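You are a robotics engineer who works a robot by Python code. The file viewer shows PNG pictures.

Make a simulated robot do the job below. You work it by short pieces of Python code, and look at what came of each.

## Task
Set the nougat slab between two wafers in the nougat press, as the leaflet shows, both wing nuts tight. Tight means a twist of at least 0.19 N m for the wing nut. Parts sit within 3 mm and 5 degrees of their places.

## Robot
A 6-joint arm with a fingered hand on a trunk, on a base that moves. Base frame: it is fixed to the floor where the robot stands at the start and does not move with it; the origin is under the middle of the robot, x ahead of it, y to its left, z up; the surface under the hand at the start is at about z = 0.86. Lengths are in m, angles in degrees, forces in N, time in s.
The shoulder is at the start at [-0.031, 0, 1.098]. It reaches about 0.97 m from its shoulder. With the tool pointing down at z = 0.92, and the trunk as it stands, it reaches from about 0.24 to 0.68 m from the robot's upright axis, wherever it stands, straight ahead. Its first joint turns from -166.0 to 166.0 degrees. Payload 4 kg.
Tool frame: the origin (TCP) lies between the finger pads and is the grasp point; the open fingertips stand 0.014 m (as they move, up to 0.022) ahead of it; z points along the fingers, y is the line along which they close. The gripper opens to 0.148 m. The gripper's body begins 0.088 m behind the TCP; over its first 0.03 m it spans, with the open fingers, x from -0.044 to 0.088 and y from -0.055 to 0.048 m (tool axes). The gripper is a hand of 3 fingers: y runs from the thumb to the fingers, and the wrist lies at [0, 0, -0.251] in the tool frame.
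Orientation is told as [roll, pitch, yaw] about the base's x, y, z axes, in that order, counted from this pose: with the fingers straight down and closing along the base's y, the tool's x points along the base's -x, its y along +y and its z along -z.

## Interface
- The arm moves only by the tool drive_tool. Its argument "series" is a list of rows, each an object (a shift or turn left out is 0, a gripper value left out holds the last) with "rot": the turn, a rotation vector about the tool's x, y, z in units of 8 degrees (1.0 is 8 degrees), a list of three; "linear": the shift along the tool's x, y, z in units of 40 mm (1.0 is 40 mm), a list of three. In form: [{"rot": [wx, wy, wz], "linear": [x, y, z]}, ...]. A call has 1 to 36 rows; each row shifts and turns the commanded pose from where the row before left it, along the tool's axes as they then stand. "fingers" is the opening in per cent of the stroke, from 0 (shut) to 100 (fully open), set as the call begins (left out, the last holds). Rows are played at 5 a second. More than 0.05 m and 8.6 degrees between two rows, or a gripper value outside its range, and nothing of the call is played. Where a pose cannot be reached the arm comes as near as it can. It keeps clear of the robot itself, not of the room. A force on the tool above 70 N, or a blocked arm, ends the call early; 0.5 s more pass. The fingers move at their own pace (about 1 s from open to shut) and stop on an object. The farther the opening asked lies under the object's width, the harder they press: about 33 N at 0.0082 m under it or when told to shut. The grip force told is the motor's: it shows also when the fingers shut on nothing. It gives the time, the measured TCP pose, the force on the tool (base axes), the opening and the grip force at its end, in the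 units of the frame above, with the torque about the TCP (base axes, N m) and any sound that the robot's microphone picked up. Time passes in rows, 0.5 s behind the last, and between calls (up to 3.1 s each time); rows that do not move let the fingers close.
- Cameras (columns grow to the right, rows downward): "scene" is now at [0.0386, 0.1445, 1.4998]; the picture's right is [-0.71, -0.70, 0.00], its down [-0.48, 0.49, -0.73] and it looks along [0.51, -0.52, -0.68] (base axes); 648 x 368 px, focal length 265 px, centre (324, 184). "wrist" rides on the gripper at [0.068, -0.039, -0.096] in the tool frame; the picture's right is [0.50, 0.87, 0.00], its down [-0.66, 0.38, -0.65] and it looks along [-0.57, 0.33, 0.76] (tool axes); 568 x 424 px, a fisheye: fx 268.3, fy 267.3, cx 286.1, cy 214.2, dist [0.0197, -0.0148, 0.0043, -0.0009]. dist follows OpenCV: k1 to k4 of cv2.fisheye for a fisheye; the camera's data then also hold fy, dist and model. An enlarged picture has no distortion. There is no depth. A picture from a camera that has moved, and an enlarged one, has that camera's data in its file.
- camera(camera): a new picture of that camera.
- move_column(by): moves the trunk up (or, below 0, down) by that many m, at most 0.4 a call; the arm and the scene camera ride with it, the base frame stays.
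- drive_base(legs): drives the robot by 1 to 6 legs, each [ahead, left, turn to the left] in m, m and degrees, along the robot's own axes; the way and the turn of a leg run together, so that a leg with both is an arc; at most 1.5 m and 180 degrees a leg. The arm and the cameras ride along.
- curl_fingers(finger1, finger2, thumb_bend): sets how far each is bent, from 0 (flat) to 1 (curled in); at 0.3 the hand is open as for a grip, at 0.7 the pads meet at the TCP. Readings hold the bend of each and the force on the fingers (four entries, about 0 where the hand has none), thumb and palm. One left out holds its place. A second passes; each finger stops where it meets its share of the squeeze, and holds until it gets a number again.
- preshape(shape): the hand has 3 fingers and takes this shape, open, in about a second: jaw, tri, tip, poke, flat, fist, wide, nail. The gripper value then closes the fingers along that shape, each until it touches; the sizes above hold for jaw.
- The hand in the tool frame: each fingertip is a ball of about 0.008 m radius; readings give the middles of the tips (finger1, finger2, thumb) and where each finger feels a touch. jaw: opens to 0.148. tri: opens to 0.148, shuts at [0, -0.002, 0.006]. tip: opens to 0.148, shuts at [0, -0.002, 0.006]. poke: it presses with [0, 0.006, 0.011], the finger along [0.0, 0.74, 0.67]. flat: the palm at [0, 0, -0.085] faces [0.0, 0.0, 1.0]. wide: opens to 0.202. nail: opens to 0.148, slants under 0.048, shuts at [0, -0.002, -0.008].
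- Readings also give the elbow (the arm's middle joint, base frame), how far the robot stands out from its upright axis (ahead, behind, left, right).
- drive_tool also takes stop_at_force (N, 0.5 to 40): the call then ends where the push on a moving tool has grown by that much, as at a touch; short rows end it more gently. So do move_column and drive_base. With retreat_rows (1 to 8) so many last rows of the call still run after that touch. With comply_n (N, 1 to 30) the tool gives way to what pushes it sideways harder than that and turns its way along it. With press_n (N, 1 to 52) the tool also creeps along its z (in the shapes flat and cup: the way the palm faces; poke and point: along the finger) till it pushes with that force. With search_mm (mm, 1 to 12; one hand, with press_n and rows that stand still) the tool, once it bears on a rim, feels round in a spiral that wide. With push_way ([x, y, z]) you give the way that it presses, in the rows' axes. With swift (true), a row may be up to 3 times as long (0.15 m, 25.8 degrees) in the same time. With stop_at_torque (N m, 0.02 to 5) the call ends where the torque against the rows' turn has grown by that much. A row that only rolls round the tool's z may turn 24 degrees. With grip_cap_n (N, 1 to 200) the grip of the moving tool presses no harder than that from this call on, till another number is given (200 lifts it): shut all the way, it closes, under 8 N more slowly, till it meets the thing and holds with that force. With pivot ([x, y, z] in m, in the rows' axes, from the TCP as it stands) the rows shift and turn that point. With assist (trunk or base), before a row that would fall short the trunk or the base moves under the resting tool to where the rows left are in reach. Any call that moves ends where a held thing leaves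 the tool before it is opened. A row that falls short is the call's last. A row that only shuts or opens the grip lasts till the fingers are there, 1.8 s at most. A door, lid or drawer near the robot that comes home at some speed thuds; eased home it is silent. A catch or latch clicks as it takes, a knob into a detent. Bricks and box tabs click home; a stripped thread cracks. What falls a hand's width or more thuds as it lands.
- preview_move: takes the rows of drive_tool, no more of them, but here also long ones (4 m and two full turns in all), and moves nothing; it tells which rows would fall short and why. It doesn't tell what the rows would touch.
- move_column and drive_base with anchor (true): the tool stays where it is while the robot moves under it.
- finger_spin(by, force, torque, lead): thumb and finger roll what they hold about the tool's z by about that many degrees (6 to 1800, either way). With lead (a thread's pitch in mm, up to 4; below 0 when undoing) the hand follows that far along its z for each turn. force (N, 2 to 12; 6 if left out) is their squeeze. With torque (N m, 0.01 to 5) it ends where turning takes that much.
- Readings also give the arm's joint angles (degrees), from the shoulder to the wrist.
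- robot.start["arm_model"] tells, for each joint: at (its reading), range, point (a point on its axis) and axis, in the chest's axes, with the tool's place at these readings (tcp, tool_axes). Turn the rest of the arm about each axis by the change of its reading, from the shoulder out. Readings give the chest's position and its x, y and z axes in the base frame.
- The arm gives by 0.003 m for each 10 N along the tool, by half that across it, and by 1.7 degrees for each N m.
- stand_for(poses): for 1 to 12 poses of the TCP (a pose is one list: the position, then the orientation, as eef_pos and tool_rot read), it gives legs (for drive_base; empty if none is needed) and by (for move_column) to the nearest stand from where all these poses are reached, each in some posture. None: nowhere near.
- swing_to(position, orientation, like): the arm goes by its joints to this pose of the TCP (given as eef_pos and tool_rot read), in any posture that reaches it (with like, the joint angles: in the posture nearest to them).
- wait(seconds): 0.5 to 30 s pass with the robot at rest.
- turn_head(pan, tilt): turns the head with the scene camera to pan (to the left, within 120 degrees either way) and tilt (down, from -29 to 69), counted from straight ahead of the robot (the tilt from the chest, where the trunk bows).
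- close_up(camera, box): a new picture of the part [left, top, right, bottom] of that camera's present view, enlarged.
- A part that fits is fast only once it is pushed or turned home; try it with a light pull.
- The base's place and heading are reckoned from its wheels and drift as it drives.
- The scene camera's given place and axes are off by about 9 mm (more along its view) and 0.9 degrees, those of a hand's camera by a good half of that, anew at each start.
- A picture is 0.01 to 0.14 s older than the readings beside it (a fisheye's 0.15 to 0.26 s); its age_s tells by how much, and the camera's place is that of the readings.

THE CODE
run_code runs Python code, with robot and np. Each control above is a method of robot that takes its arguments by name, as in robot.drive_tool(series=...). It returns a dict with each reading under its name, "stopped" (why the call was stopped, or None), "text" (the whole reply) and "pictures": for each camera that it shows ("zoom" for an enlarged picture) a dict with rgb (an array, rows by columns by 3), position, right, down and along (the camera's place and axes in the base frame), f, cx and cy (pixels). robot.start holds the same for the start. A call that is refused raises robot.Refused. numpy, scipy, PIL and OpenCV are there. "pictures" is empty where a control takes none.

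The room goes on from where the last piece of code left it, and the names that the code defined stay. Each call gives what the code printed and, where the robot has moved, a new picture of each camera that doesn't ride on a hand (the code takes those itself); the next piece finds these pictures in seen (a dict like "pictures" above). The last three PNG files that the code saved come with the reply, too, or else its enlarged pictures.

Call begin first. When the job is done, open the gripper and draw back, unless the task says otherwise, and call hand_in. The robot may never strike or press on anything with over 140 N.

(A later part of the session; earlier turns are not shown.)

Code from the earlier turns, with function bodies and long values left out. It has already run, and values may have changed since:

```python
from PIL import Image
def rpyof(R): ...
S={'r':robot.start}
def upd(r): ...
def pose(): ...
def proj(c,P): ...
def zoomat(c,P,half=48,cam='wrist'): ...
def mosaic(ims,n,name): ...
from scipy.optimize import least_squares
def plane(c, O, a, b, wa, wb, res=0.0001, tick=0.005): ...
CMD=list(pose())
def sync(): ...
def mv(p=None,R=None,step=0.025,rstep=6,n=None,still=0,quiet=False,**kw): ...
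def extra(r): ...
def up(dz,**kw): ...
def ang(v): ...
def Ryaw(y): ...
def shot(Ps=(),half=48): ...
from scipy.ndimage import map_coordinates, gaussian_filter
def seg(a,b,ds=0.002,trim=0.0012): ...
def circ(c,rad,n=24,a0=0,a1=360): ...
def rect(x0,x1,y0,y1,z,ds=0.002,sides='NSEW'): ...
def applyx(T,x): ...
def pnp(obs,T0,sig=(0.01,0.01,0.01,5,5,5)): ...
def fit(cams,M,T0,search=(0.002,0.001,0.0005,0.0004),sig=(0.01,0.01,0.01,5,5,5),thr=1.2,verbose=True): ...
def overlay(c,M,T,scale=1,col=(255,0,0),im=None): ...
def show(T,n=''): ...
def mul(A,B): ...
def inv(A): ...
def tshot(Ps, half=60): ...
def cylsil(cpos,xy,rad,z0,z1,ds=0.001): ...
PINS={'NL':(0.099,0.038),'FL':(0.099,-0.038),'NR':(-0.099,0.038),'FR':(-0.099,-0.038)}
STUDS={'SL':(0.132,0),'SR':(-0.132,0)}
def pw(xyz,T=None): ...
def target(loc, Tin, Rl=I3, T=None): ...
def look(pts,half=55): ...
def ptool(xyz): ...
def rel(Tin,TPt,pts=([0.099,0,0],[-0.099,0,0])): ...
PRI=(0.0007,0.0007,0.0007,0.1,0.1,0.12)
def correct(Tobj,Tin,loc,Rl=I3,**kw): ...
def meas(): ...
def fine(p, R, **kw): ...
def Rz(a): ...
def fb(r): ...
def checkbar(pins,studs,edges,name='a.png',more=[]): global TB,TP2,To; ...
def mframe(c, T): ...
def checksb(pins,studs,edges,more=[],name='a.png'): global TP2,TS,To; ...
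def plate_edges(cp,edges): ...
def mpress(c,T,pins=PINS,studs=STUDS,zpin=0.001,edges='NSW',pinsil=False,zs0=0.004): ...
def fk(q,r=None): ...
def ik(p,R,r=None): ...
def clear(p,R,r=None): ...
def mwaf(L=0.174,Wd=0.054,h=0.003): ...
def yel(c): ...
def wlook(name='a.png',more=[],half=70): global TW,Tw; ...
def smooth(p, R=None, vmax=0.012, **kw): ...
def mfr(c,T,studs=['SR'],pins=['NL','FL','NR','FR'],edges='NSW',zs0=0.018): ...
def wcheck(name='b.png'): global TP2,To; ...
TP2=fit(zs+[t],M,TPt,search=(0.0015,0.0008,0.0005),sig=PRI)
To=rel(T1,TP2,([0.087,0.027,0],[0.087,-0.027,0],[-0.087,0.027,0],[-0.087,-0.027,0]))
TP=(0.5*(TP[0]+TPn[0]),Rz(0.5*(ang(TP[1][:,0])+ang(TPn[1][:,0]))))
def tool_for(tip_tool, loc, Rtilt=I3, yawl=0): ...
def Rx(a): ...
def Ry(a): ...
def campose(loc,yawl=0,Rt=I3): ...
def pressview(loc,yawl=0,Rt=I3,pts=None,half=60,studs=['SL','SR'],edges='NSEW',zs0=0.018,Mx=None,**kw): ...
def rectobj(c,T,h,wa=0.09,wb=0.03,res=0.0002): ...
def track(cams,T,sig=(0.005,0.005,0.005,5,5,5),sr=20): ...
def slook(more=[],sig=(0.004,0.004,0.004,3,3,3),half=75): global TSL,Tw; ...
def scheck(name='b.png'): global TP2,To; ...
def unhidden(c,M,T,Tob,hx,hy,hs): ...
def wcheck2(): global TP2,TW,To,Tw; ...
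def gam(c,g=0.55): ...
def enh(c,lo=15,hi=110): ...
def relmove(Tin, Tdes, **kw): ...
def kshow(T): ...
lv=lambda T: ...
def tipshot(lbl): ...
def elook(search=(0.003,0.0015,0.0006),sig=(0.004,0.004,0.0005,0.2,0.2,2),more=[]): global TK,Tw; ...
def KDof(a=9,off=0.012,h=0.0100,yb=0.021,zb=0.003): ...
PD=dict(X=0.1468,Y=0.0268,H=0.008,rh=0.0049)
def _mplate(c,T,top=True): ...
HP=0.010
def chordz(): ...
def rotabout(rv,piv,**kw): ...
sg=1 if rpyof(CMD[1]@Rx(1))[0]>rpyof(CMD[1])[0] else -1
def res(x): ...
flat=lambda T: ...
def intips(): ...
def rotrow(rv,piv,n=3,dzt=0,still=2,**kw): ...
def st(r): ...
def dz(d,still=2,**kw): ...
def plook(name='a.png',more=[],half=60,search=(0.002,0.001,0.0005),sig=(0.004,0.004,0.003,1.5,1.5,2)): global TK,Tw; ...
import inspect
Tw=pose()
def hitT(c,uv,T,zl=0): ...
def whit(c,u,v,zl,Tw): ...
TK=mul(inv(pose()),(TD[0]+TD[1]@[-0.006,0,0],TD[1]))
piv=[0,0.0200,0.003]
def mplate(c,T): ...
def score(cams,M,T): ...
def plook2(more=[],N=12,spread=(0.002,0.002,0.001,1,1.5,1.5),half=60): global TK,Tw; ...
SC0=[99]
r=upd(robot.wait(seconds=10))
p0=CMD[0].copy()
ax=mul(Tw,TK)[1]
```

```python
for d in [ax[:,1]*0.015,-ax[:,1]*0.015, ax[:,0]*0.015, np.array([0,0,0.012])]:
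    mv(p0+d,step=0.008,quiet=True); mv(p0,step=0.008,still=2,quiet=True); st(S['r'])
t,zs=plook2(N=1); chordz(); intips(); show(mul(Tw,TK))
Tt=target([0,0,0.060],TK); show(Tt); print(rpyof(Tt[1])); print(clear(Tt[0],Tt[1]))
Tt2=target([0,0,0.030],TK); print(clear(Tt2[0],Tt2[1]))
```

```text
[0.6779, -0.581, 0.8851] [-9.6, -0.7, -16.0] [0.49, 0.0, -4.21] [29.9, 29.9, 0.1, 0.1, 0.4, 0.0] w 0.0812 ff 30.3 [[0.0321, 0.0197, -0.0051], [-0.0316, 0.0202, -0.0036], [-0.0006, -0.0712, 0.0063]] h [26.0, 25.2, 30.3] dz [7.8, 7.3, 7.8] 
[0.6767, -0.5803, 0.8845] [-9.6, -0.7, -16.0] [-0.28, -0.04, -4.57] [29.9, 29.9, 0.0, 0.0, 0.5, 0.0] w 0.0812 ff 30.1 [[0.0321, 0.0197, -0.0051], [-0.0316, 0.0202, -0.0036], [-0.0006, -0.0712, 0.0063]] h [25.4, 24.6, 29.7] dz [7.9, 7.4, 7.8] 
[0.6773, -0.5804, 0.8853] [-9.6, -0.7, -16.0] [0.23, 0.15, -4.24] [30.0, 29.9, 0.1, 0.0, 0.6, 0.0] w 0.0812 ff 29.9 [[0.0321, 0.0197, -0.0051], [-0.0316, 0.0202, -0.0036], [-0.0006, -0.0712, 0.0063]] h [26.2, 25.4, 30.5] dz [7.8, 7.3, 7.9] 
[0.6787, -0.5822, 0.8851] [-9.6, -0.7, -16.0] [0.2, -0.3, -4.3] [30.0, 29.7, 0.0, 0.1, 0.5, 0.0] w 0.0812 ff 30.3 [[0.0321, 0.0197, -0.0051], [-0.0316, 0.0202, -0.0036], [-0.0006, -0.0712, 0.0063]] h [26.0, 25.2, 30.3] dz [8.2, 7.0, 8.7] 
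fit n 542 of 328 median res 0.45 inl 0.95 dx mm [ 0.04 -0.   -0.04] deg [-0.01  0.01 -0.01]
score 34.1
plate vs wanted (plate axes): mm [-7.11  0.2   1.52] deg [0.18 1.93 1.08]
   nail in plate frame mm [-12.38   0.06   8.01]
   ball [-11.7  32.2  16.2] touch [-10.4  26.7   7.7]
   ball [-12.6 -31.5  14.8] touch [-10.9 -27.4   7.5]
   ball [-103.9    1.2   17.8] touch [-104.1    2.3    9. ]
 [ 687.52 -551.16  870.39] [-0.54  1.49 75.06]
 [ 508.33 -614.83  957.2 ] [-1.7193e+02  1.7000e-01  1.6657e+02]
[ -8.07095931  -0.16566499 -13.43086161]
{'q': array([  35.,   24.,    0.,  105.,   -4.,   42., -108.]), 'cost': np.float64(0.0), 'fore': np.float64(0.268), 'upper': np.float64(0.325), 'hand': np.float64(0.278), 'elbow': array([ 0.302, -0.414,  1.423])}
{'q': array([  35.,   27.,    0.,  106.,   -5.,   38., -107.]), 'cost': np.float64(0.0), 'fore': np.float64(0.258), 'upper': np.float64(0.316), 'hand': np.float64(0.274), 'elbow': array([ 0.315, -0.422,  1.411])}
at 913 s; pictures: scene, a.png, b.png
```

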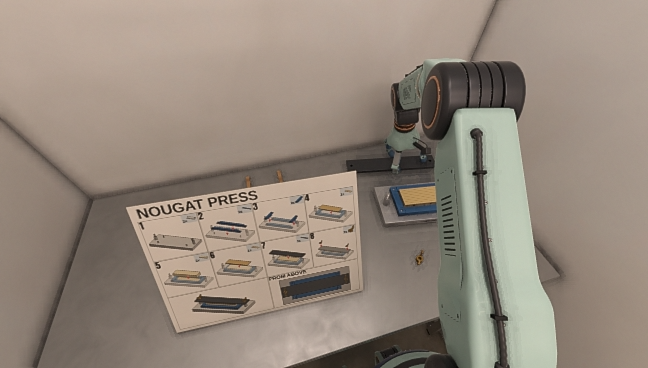

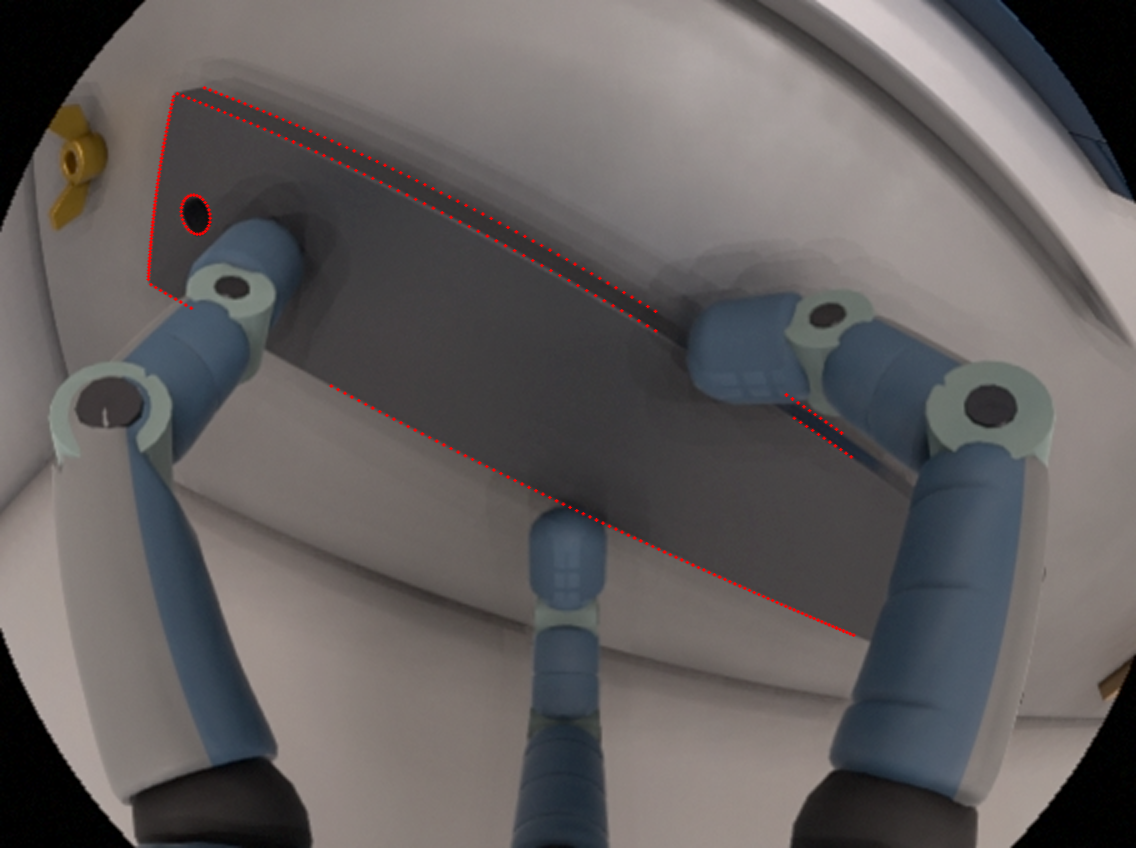

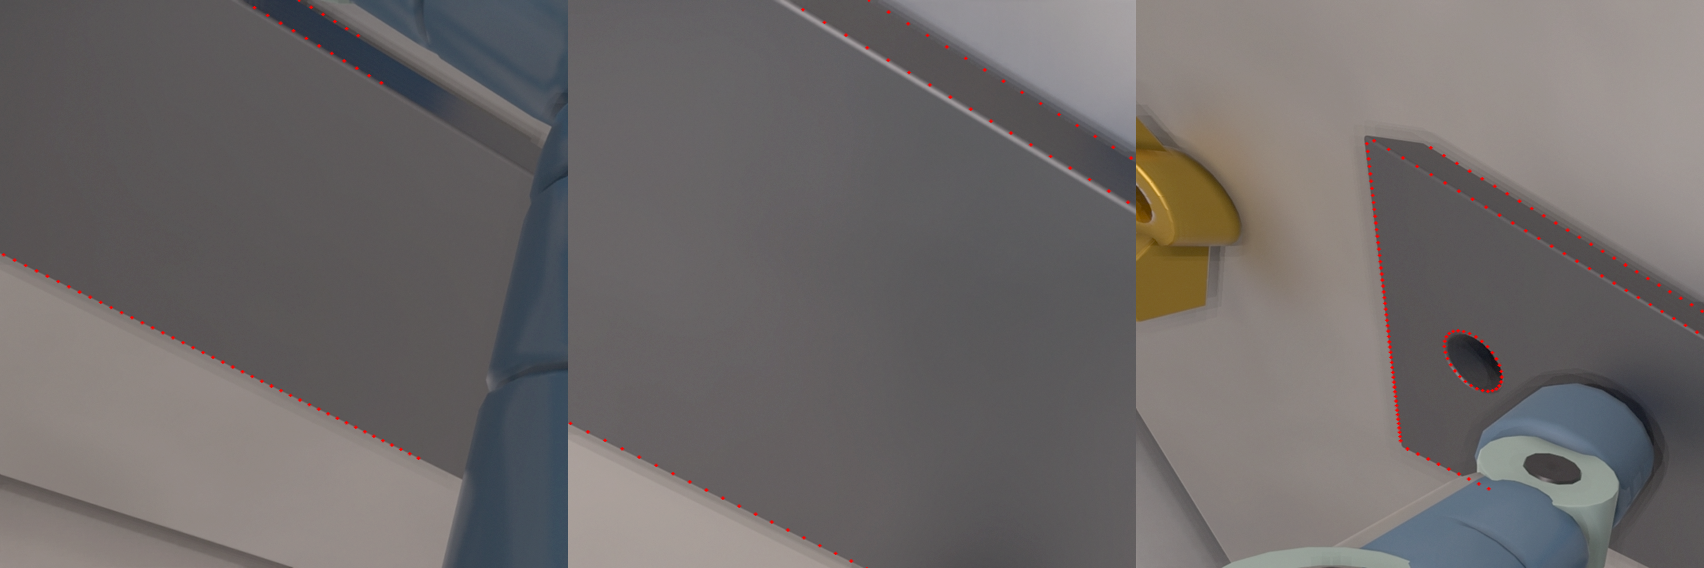

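```python
Tt=target([0,0,0.062],TK)
sync()
smooth([CMD[0][0],CMD[0][1],Tt[0][2]],Tt[1],vmax=0.008); st(S['r'])
r=S['r']
if r['mean force'][2]<-3.3:
    t,zs=plook2(N=1); chordz(); show(mul(Tw,TK))
```

```text
t 916.6 pos [0.6768, -0.5822, 0.9596] rot [-7.9, -0.1, -13.6] F [-0.2, -0.2, -4.0] T [-0.11, 0.02, -0.01] w 0.0812 ff 29.9 stop None
[0.6768, -0.5822, 0.9596] [-7.9, -0.1, -13.6] [-0.27, 0.06, -4.44] [29.6, 29.8, 0.0, 0.1, 0.5, 0.0] w 0.0812 ff 29.9 [[0.0321, 0.0197, -0.0051], [-0.0316, 0.0202, -0.0036], [-0.0006, -0.0712, 0.0063]] h [101.4, 99.9, 102.6] dz [8.8, 7.7, 5.7] 
fit n 549 of 328 median res 0.48 inl 0.93 dx mm [-0.02 -0.04  0.04] deg [-0.01 -0.04  0.  ]
score 34.1
plate vs wanted (plate axes): mm [-7.46 -0.18  0.93] deg [0.01 2.06 1.04]
   nail in plate frame mm [-12.06   0.39   8.58]
 [ 684.5  -551.18  944.81] [-1.300e-01  4.000e-02  7.747e+01]
at 917 s; pictures: scene, a.png, b.png
```

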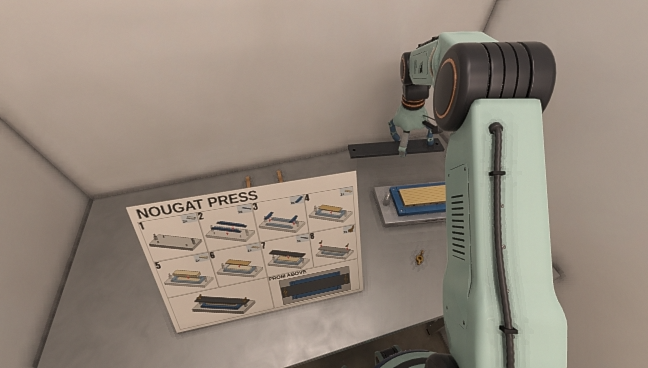

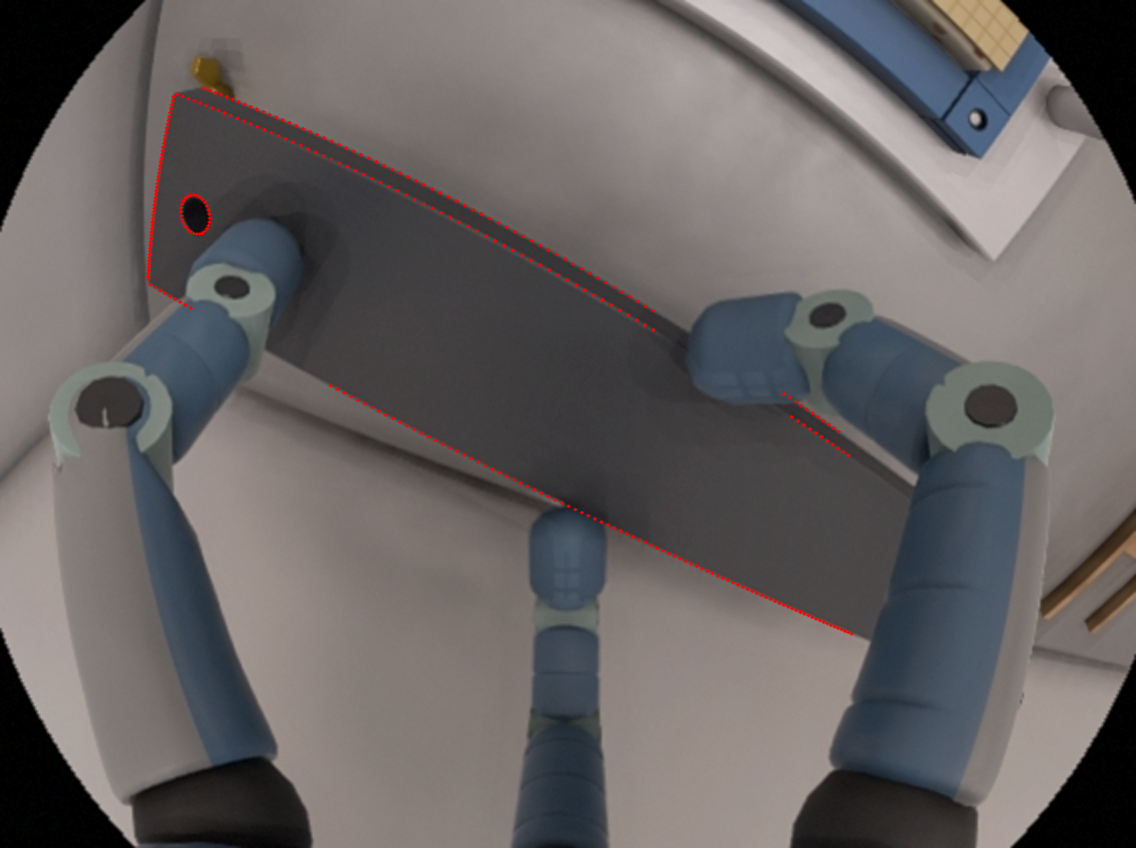

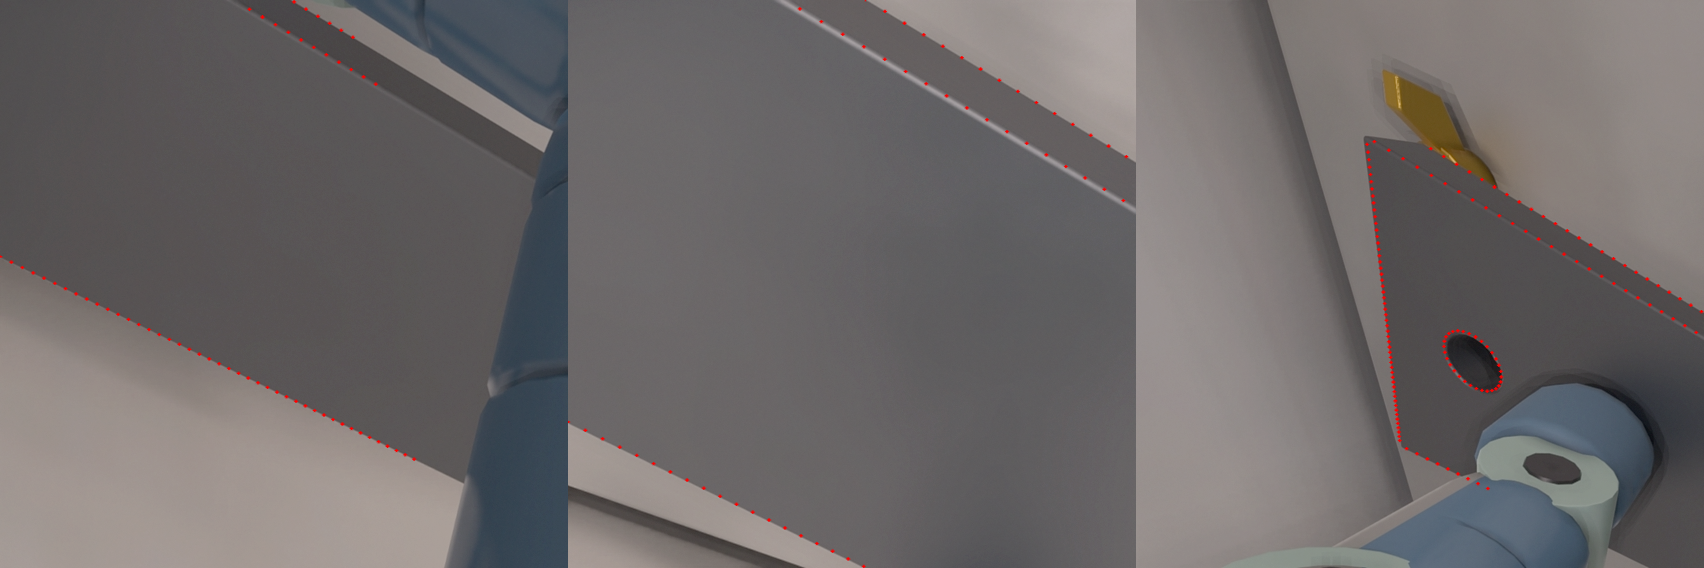

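```python
TKh=TK
Tt=target([0,0,0.061],TK)
smooth(Tt[0],Tt[1],vmax=0.009); st(S['r'])
def pcheck(refit=True):
    global TK,Tw,TP2,To
    t,zs,Tw=look([pw(q,TK) for q in [[0.04,-0.005,HP],[-0.045,0.005,HP],[-0.125,0.005,HP]]]+[ptool([-0.125,0.02,0.025]),ptool([-0.09,0.05,0.01]),ptool([0.0,0.055,0.01]),ptool([0.10,0.05,0.016]),ptool([0.13,0.02,0.02])],60)
    M=mplate(t,TK); cams=[gam(c) for c in zs[:3]+[t]]
    if refit: TK=fit(cams,M,TK,search=(0.001,0.0005,0.0004),sig=(0.001,0.001,0.001,0.4,0.5,0.5),thr=3); kshow(TK); chordz()
    TPt=mul(inv(Tw),TP); M2=mfr(t,TPt,studs=['SR','SL'],edges='NSWE'); M2=M2[unhidden(t,M2,TPt,TK,0.149,0.029,[0,0.005,0.010])]
    M2=M2[(M2[:,1]>-0.02)]
    TP2=fit(zs[2:]+[t],M2,TPt,search=(0.002,0.001,0.0005),sig=PRI)
    To=rel(TK,TP2,([0.132,0,0],[-0.132,0,0]))
    mosaic([overlay(gam(z,0.8),M2,TP2,col=(0,255,0),im=overlay(gam(z,0.8),M,TK)) for z in zs[2:]],3,'b.png')
    Image.fromarray(overlay(t,M2,TP2,2,col=(0,255,0),im=overlay(gam(t,0.8),M,TK,2))).save('a.png')
    return t,zs
t,zs=pcheck()
```

```text
t 923.6 pos [0.5067, -0.6133, 0.9598] rot [-7.6, 0.4, -13.5] F [-0.2, 0.3, -4.4] T [-0.1, 0.0, 0.0] w 0.0812 ff 30.1 stop None
[0.5067, -0.6133, 0.9598] [-7.6, 0.4, -13.5] [-0.12, -0.31, -3.9] [29.6, 29.6, 0.0, 0.1, 0.5, 0.0] w 0.0812 ff 30.1 [[0.0321, 0.0197, -0.0051], [-0.0316, 0.0202, -0.0036], [-0.0006, -0.0712, 0.0063]] h [102.0, 100.0, 102.5] dz [8.8, 7.3, 6.7] 
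fit n 531 of 328 median res 0.44 inl 0.93 dx mm [0.06 0.16 0.1 ] deg [ 0.16  0.08 -0.03]
plate vs wanted (plate axes): mm [-7.32 -0.11  0.8 ] deg [0.1  2.22 1.06]
   nail in plate frame mm [-12.23   0.35   8.66]
fit n 483 of 333 median res 0.96 inl 0.69 dx mm [-0.5  -0.22 -0.42] deg [ 0.02 -0.68  0.06]
obj in press [ 1.14  1.21 61.69] [ 1.12 -0.13 -0.15]
    [133.14   0.86  61.99]
    [-130.86    1.55   61.39]
at 924 s; pictures: scene, b.png, a.png
```

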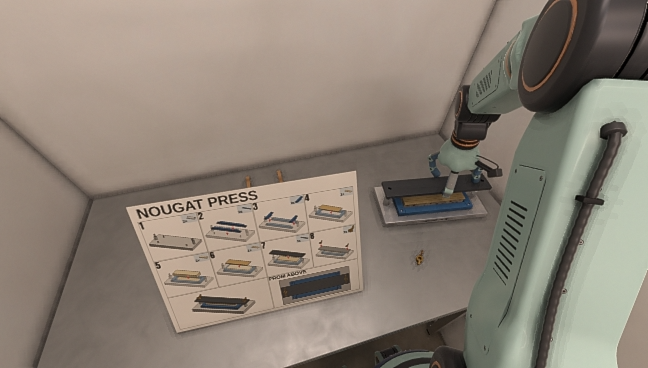

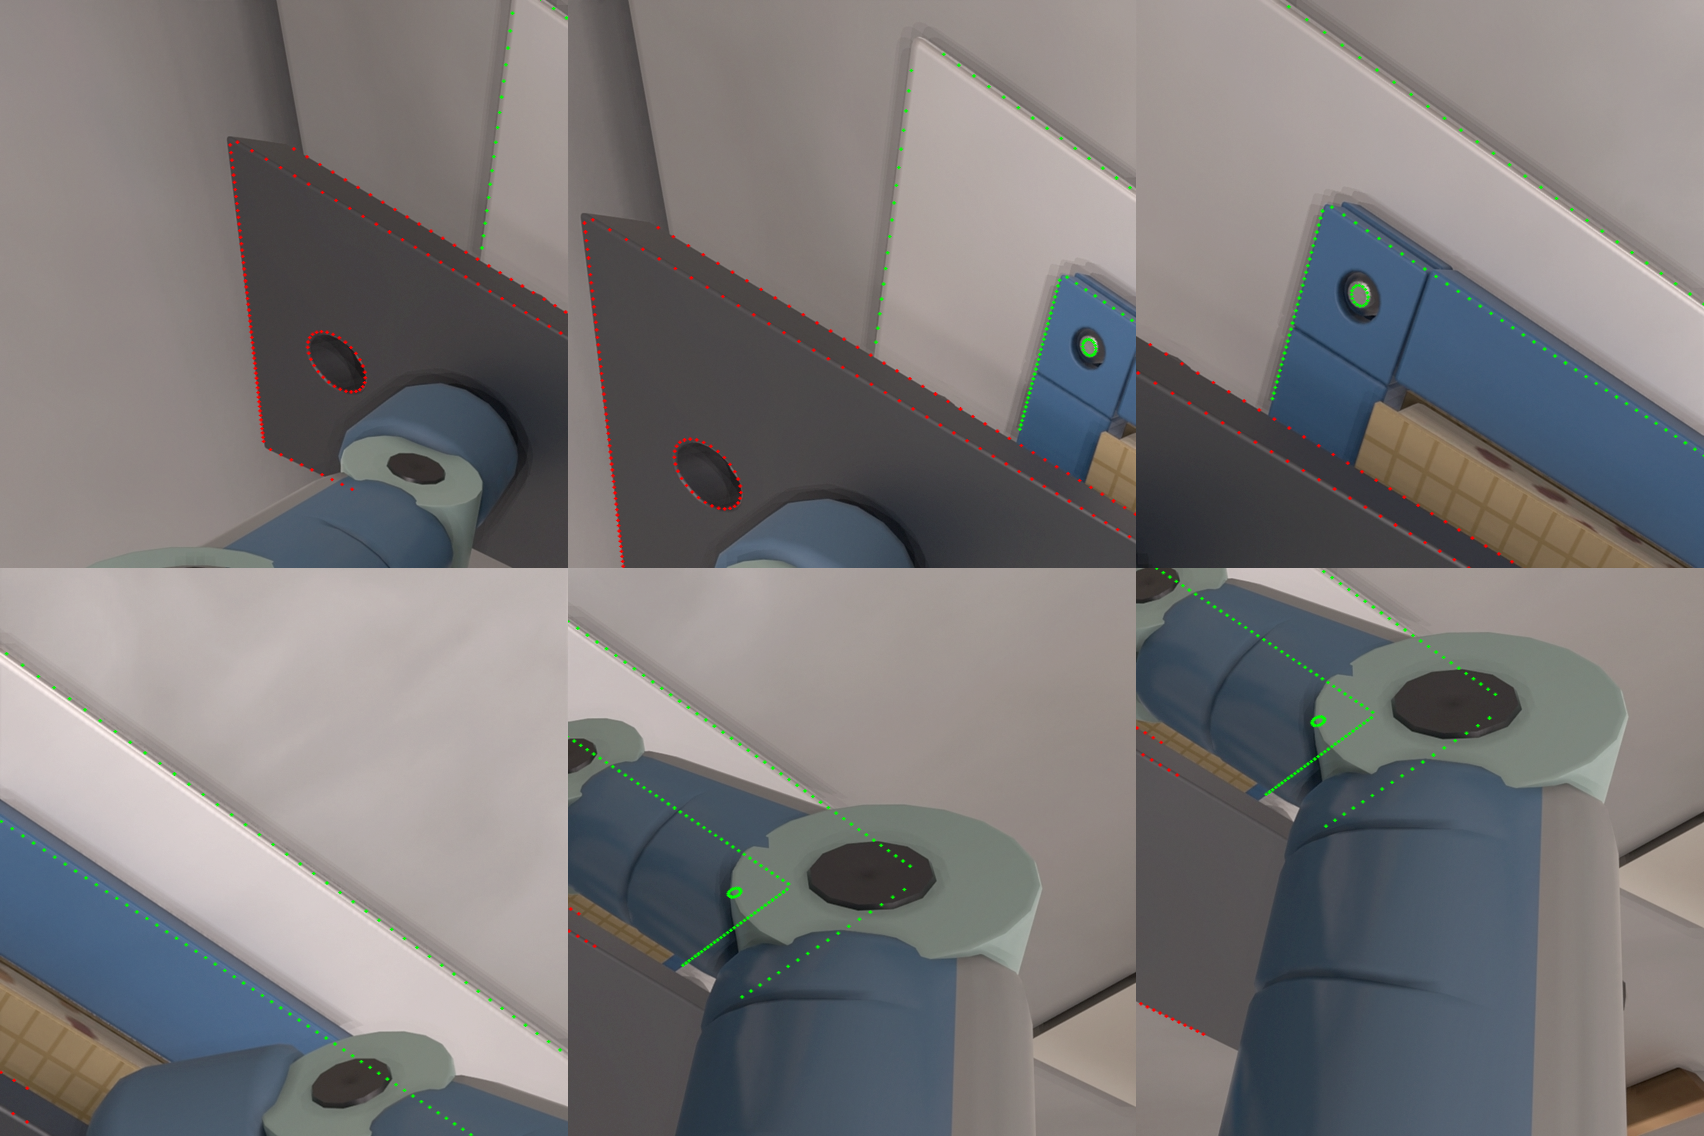

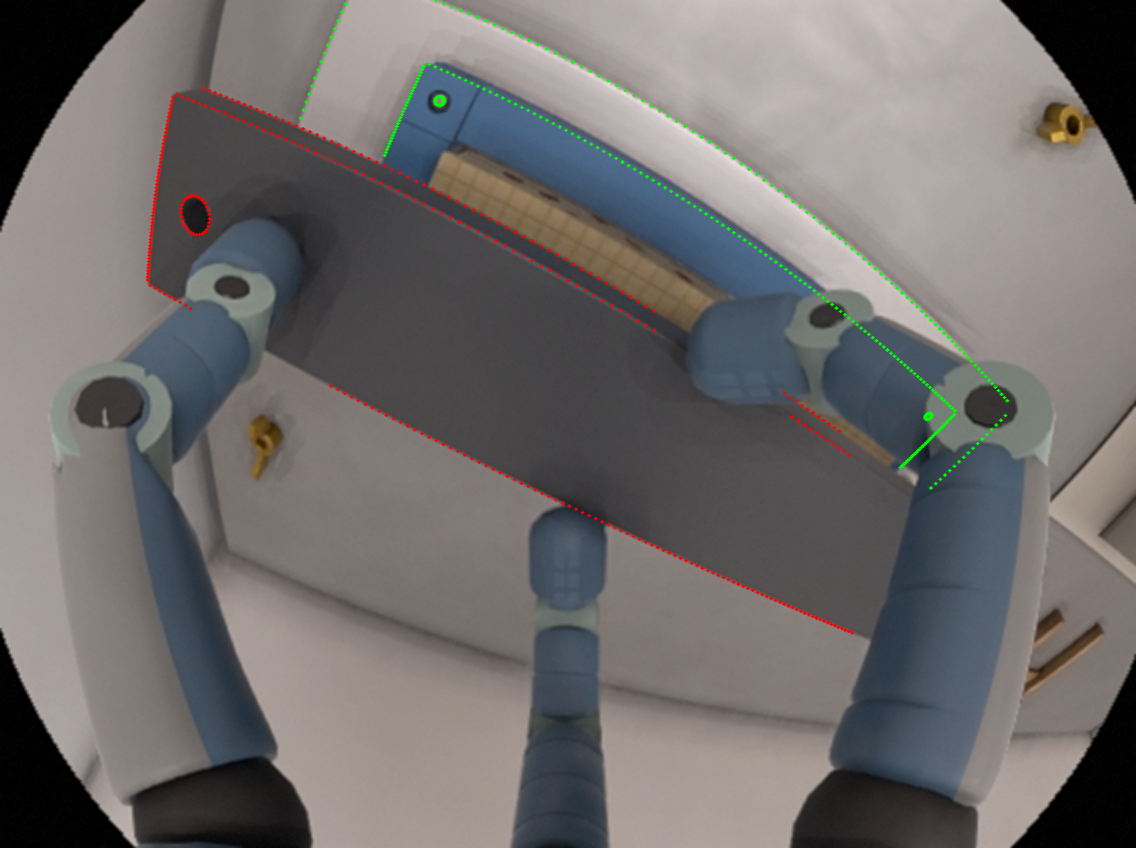

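```python
def pcheck(refit=True,xmax=0.025):
    global TK,Tw,TP2,To
    t,zs,Tw=look([pw(q,TK) for q in [[0.04,-0.005,HP],[-0.045,0.005,HP],[-0.125,0.005,HP]]]+[ptool([-0.125,0.02,0.025]),ptool([-0.09,0.05,0.01]),ptool([-0.02,0.055,0.01])],60)
    M=mplate(t,TK); cams=[gam(c) for c in zs[:3]+[t]]
    if refit: TK=fit(cams,M,TK,search=(0.001,0.0005,0.0004),sig=(0.001,0.001,0.001,0.4,0.5,0.5),thr=3); kshow(TK); chordz()
    TPt=mul(inv(Tw),TP); M2=mfr(t,TPt,studs=['SR'],edges='NSW'); M2=M2[unhidden(t,M2,TPt,TK,0.149,0.029,[0,0.005,0.010])]
    M2=M2[(M2[:,1]>-0.02)&((M2[:,0]<xmax)|((M2[:,1]>0.06)&(M2[:,0]<0.08)))]
    TP2=fit(zs[2:]+[t],M2,TPt,search=(0.002,0.001,0.0005),sig=PRI)
    To=rel(TK,TP2,([0.132,0,0],[-0.132,0,0]))
    mosaic([overlay(gam(z,0.8),M2,TP2,col=(0,255,0),im=overlay(gam(z,0.8),M,TK)) for z in zs[2:]],2,'b.png')
    return t,zs
t,zs=pcheck()
print(PRI)
c=robot.camera(camera='scene')['pictures']['scene']
zz=[zoomat(c,pw(q,TP),22,'scene') if 'cam' in inspect.signature(zoomat).parameters or len(inspect.signature(zoomat).parameters)>3 else None for q in [[0.125,0.01,0.04],[-0.125,0.01,0.04]]]
print([None if z is None else z['rgb'].shape for z in zz])
mosaic([gam(z,0.7)['rgb'] for z in zz],2,'c.png')
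```

```text
fit n 531 of 328 median res 0.44 inl 0.93 dx mm [ 0.01  0.03 -0.02] deg [ 0.    0.03 -0.  ]
plate vs wanted (plate axes): mm [-7.29 -0.1   0.82] deg [0.13 2.22 1.06]
   nail in plate frame mm [-12.26   0.35   8.65]
fit n 389 of 205 median res 0.78 inl 0.88 dx mm [-0.59 -0.89  4.06] deg [ 0.69 -0.88 -0.08]
obj in press [ 1.65  1.   66.09] [ 1.31 -0.8  -0.33]
    [133.64   0.24  67.93]
    [-130.33    1.76   64.24]
(0.0007, 0.0007, 0.0007, 0.1, 0.1, 0.12)
[(368, 648, 3), (368, 648, 3)]
at 924 s; pictures: b.png, c.png
```

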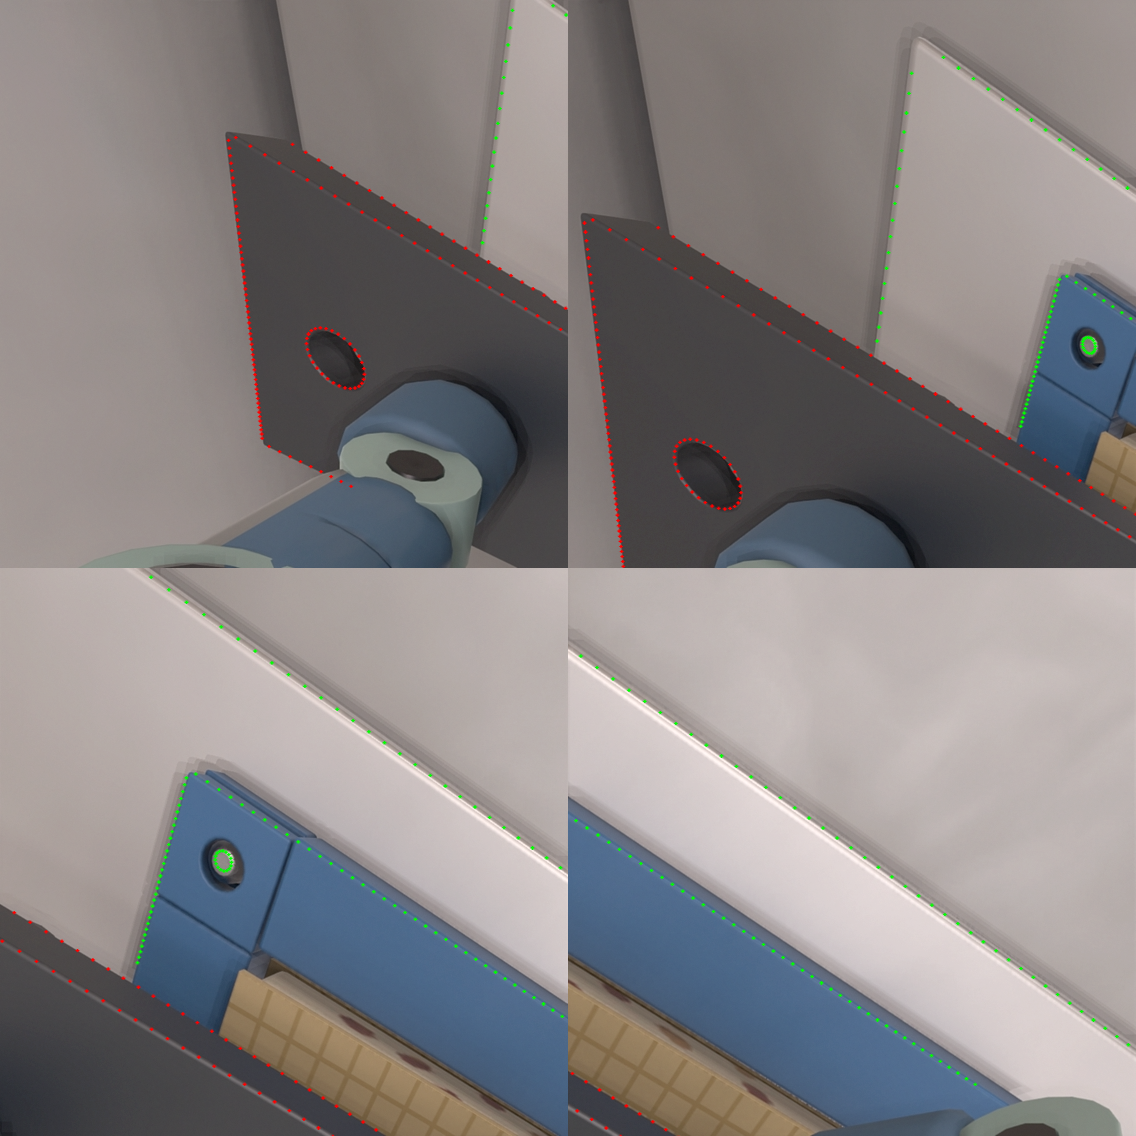

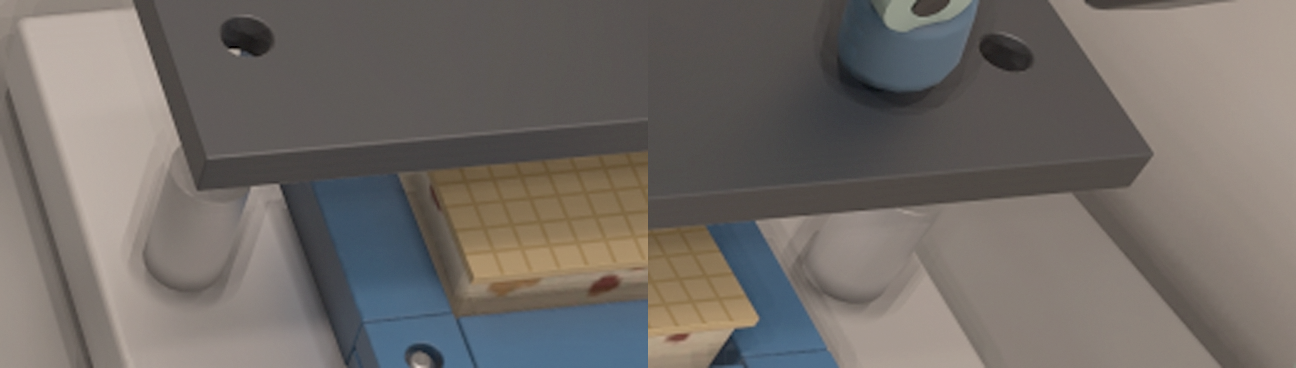

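```python
def scheck(h=None,quiet=False):
    global Ts_p,Ts_k,To_s,Tw
    c=robot.camera(camera='scene')['pictures']['scene']
    Tk=mul(inv(TP),mul(pose(),TK)); show(Tk,'kin plate in press')
    zz=[gam(zoomat(c,pw(q,TP),26,'scene'),0.7) for q in [[0.125,-0.0,0.045],[-0.125,0.0,0.045],[0.115,0.04,0.005],[-0.115,0.04,0.005],[0.03,0.02,0.04],[-0.04,0.04,0.01]]]
    cp=TP[1].T@(c['position']-TP[0])
    Mp_=np.vstack([mpress(c,TP,['NL','NR'],[],edges='NE'),seg([-0.149,0.02,-0.0007],[-0.149,0.06,-0.0007])]+[cylsil(cp,STUDS[k],0.008,0.003,0.020,0.001) for k in STUDS])
    Mp_=Mp_[unhidden(c,Mp_,TP,mul(TP,Tk),0.150,0.030,[0,0.005,0.010])]
    T0=Ts_p if 'Ts_p' in globals() else TP
    Ts_p=fit(zz,Mp_,T0,search=((0.002,0.001,0.001) if 'Ts_p' in globals() else (0.008,0.005,0.003,0.002,0.001)),sig=(0.01,0.01,0.0005,0.1,0.1,1),thr=1.0)
    X,Y=PD['X'],PD['Y']
    Mk=np.vstack([circ([0.132,0,HP],PD['rh'],40),circ([-0.132,0,HP],PD['rh'],40),seg([0.02,Y,0],[X,Y,0]),seg([0.02,Y,HP],[X,Y,HP]),seg([-X,Y,0],[-0.05,Y,0]),seg([-X,Y,HP],[-0.05,Y,HP]),seg([X,-Y,0],[X,Y,0],0.001),seg([X,-Y,HP],[X,Y,HP],0.001),seg([-X,-Y,HP],[-X,Y,HP],0.001),seg([0.03,-Y,HP],[X,-Y,HP])])
    Ts_k=fit(zz,Mk,mul(Ts_p,Tk),search=(0.002,0.0015,0.001),sig=(0.003,0.003,0.00002,0.02,0.02,1),thr=1.0)
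    To_s=rel(Ts_k,Ts_p,([0.132,0,0],[-0.132,0,0]))
    mosaic([overlay(z,Mp_,Ts_p,col=(0,255,0),im=overlay(z,Mk,Ts_k)) for z in zz],2,'c.png')
    return c,zz
c,zz=scheck(); show(Ts_p); show(TP)
```

```text
kin plate in press [ 1.11  1.72 62.16] [ 0.5  -0.18 -0.1 ]
fit n 256 of 243 median res 0.48 inl 0.77 dx mm [  9.23  -6.74 -12.38] deg [ 1.98 -0.92  0.53]
fit n 429 of 519 median res 1.07 inl 0.83 dx mm [-0.4  1.8  0. ] deg [-0.04 -0.05  0.19]
obj in press [ 2.78  2.47 62.11] [ 0.45 -0.16  0.09]
    [134.78   2.69  62.47]
    [-129.21    2.26   61.75]
 [ 524.96 -589.88  870.82] [-0.48 -2.13 78.19]
 [ 515.73 -583.15  883.2 ] [ 0.    0.   77.66]
at 924 s; pictures: c.png
```

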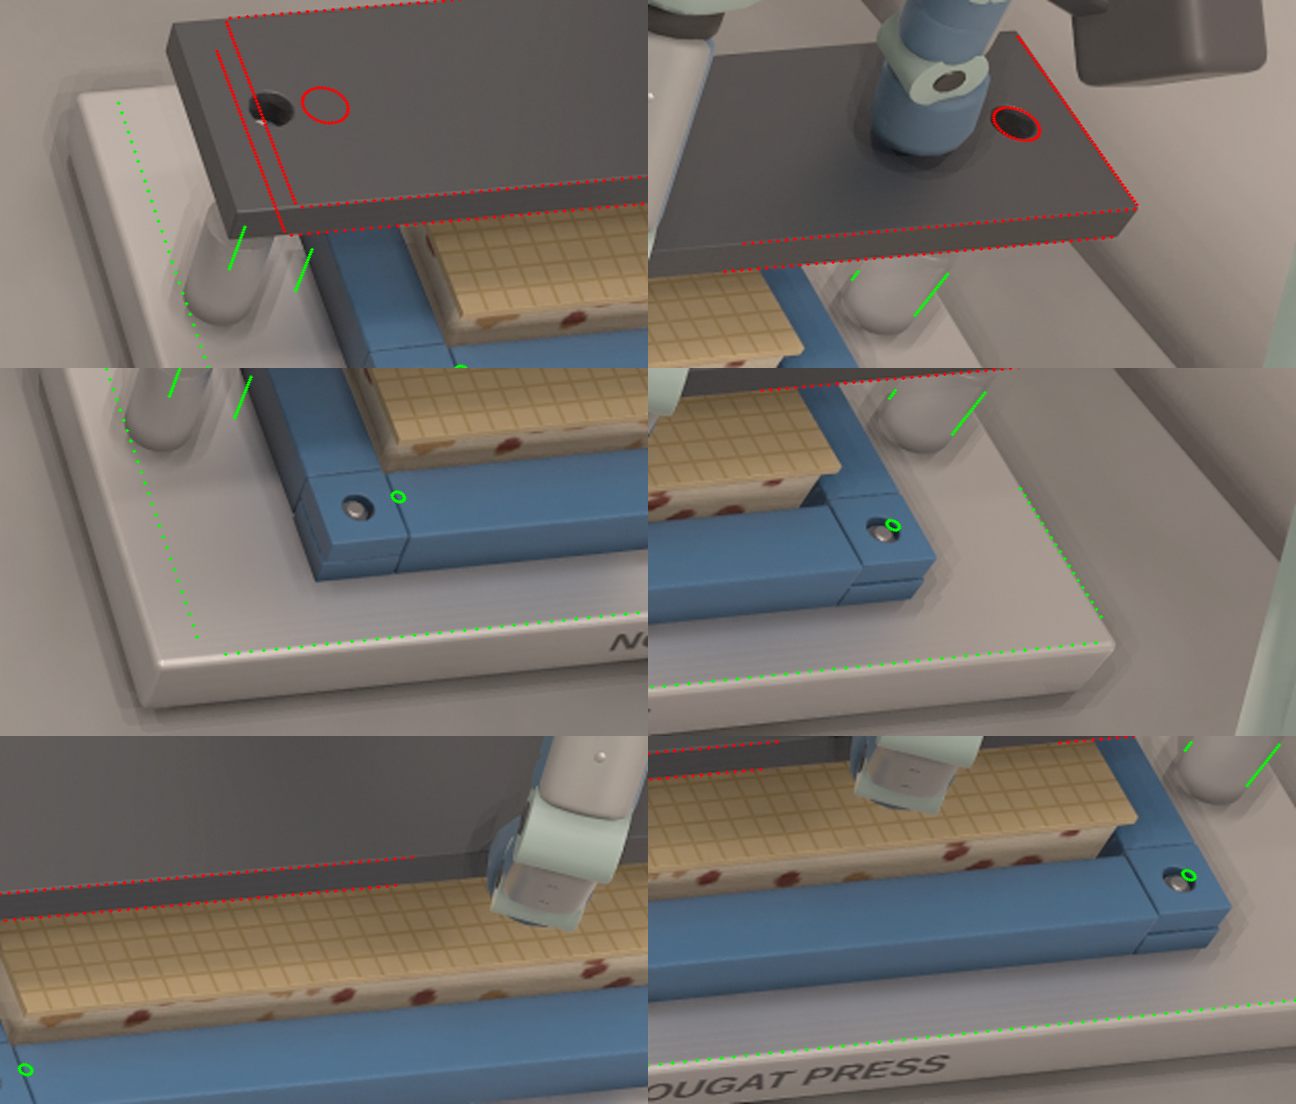

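```python
print(PINS,STUDS)
obs=[(zz[2],(356,141),[*PINS['NL'],0.015]),(zz[2],(161,295),[0.1492,0.0642,-0.0007]),(zz[3],(235,165),[*PINS['NR'],0.015]),(zz[3],(464,276),[-0.1492,0.0642,-0.0007]),(zz[0],(79,96),[0.1492,-0.0642,-0.0007]),(zz[2],(147,340),[0.149,0.064,-0.0215])]
def f(x):
    T=applyx(TP,x); return np.r_[np.concatenate([proj(c_,pw(q,T))[0]-uv for c_,uv,q in obs]),x[3:]/np.radians(1)]
s=least_squares(f,np.zeros(6),x_scale=[0.01]*3+[0.02]*3); print(s.fun.round(1)); Ts_p=applyx(TP,s.x); show(Ts_p)
def scheck(h=None,quiet=False):
    global Ts_p,Ts_k,To_s,Tw
    c=robot.camera(camera='scene')['pictures']['scene']
    Tk=mul(inv(TP),mul(pose(),TK)); show(Tk,'kin plate in press')
    zz=[gam(zoomat(c,pw(q,Ts_p),26,'scene'),0.7) for q in [[0.125,-0.0,0.045],[-0.125,0.0,0.045],[0.115,0.04,0.005],[-0.115,0.04,0.005],[0.03,0.02,0.04],[-0.04,0.04,0.01]]]
    cp=Ts_p[1].T@(c['position']-Ts_p[0])
    Mp_=np.vstack([mpress(c,Ts_p,['NL','NR'],[],edges=''),seg([-0.1495,0.02,-0.0007],[-0.1495,0.06,-0.0007]),seg([0.1492,-0.06,-0.0006],[0.1492,0.06,-0.0006],0.003),seg([-0.146,0.0642,-0.0006],[0.146,0.0642,-0.0006],0.003)][:2]+[cylsil(cp,STUDS[k],0.008,0.003,0.020,0.001) for k in STUDS])
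    Mp_=Mp_[unhidden(c,Mp_,Ts_p,mul(Ts_p,Tk),0.150,0.030,[0,0.005,0.010])]
    X,Y=PD['X'],PD['Y']
    Mk=np.vstack([circ([0.132,0,HP],PD['rh'],40),circ([-0.132,0,HP],PD['rh'],40),seg([0.02,Y,0],[X,Y,0]),seg([0.02,Y,HP],[X,Y,HP]),seg([-X,Y,0],[-0.05,Y,0]),seg([-X,Y,HP],[-0.05,Y,HP]),seg([X,-Y,0],[X,Y,0],0.001),seg([X,-Y,HP],[X,Y,HP],0.001),seg([-X,-Y,HP],[-X,Y,HP],0.001),seg([0.03,-Y,HP],[X,-Y,HP])])
    Ts_k=fit(zz,Mk,mul(Ts_p,Tk),search=(0.003,0.002,0.0015,0.001),sig=(0.003,0.003,0.00002,0.02,0.02,1),thr=1.0)
    To_s=rel(Ts_k,Ts_p,([0.132,0,0],[-0.132,0,0]))
    mosaic([overlay(z,Mp_,Ts_p,col=(0,255,0),im=overlay(z,Mk,Ts_k)) for z in zz[:4]],2,'c.png')
    return c,zz
c,zz=scheck()
```

```text
{'NL': (0.099, 0.038), 'FL': (0.099, -0.038), 'NR': (-0.099, 0.038), 'FR': (-0.099, -0.038)} {'SL': (0.132, 0), 'SR': (-0.132, 0)}
[ 1.5 -2.1  0.1  0.1 -1.7 -1.   0.8  0.5  1.7 -0.2 -2.3  2.6  0.7  0.1
 -0.4]
 [ 519.54 -575.67  880.92] [ 0.23 -0.64 77.28]
kin plate in press [ 1.11  1.72 62.16] [ 0.5  -0.18 -0.1 ]
fit n 566 of 519 median res 1.41 inl 0.69 dx mm [-0.2   1.33  0.07] deg [-0.46  0.09 -0.24]
obj in press [ 2.36  2.2  62.21] [ 0.48  0.28 -0.33]
    [134.36   1.43  61.57]
    [-129.63    2.97   62.86]
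at 924 s; pictures: c.png
```

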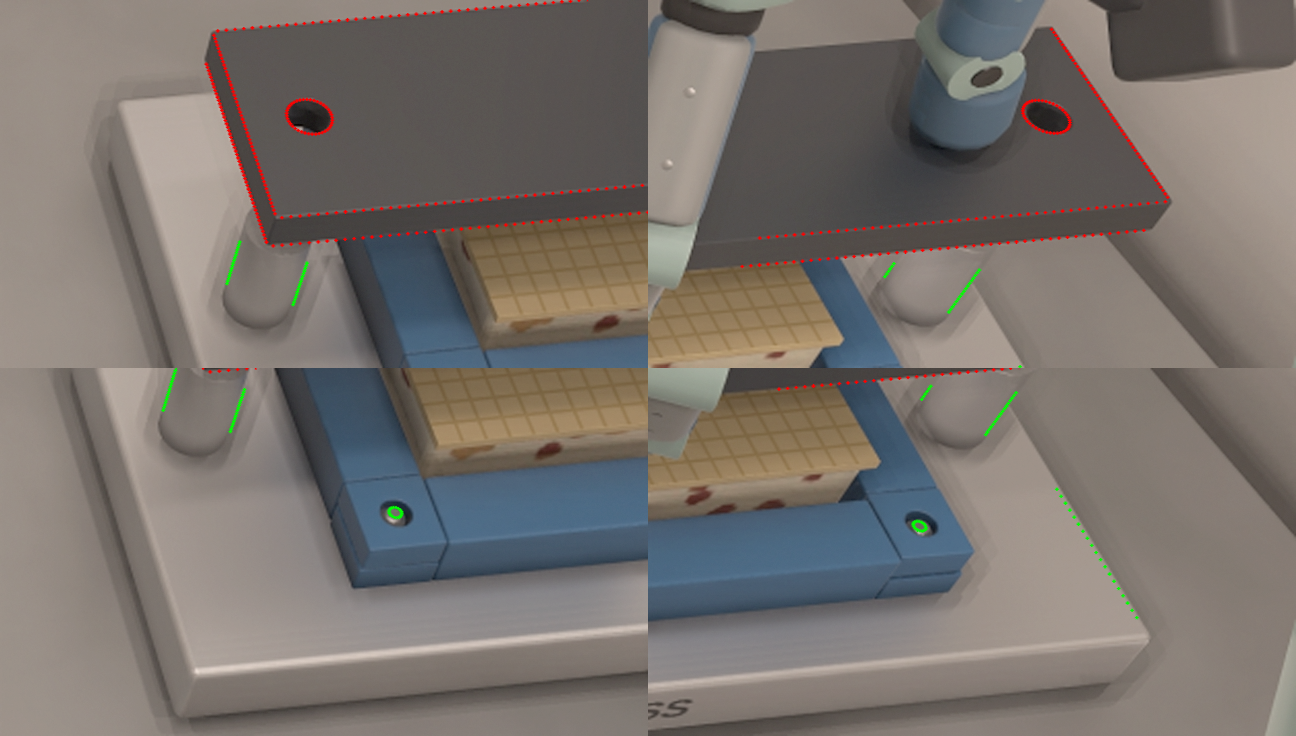

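```python
Te=(np.array([0.0016,0.0016,0.062]),Rz(-0.22)@Rx(0.6))
r=correct(Te,TK,[0,0,0.0535],step=0.003,still=3); st(r)
t,zs=pcheck()
c,zz=scheck()
```

```text
t 924.8 pos [0.5081, -0.6156, 0.9513] rot [-8.0, -0.1, -13.6] F [0.5, 0.6, -4.6] T [-0.11, 0.04, 0.02] w 0.0812 ff 29.8 stop None
   err [-1.2  0.8  1.1] [ 0.05  0.49 -0.44] {'mean force': [0.04, 0.17, -4.07], 'touch': [[0.0267, 0.022, 0.004], [-0.0269, 0.0227, 0.0043], [0.0006, -0.0701, 0.0129]]}
[0.5081, -0.6156, 0.9513] [-8.0, -0.1, -13.6] [0.04, 0.17, -4.07] [29.6, 29.6, 0.0, 0.1, 0.4, 0.0] w 0.0812 ff 29.8 [[0.0321, 0.0197, -0.0051], [-0.0316, 0.0202, -0.0036], [-0.0006, -0.0712, 0.0063]] h [93.1, 91.6, 94.5] dz [9.1, 7.9, 6.6] 
fit n 522 of 328 median res 0.46 inl 0.93 dx mm [ 0.17 -0.04 -0.16] deg [-0.07 -0.01 -0.09]
plate vs wanted (plate axes): mm [-7.3   0.07  0.98] deg [0.13 2.16 1.15]
   nail in plate frame mm [-12.24   0.19   8.5 ]
fit n 367 of 204 median res 0.99 inl 0.79 dx mm [ 0.08 -1.54  4.  ] deg [ 0.67 -0.83 -0.  ]
obj in press [ 0.48 -1.13 57.06] [ 0.73 -0.54 -0.23]
    [132.47  -1.65  58.31]
    [-131.52   -0.61   55.81]
kin plate in press [-0.96 -0.15 53.6 ] [ 0.01  0.16 -0.11]
fit n 639 of 519 median res 1.2 inl 0.82 dx mm [0.49 2.12 0.06] deg [-0.43  0.09 -0.24]
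obj in press [ 1.22 -0.16 53.63] [-0.    0.59 -0.35]
    [133.21  -0.96  52.27]
    [-130.77    0.64   55.  ]
at 925 s; pictures: scene, b.png, c.png
```

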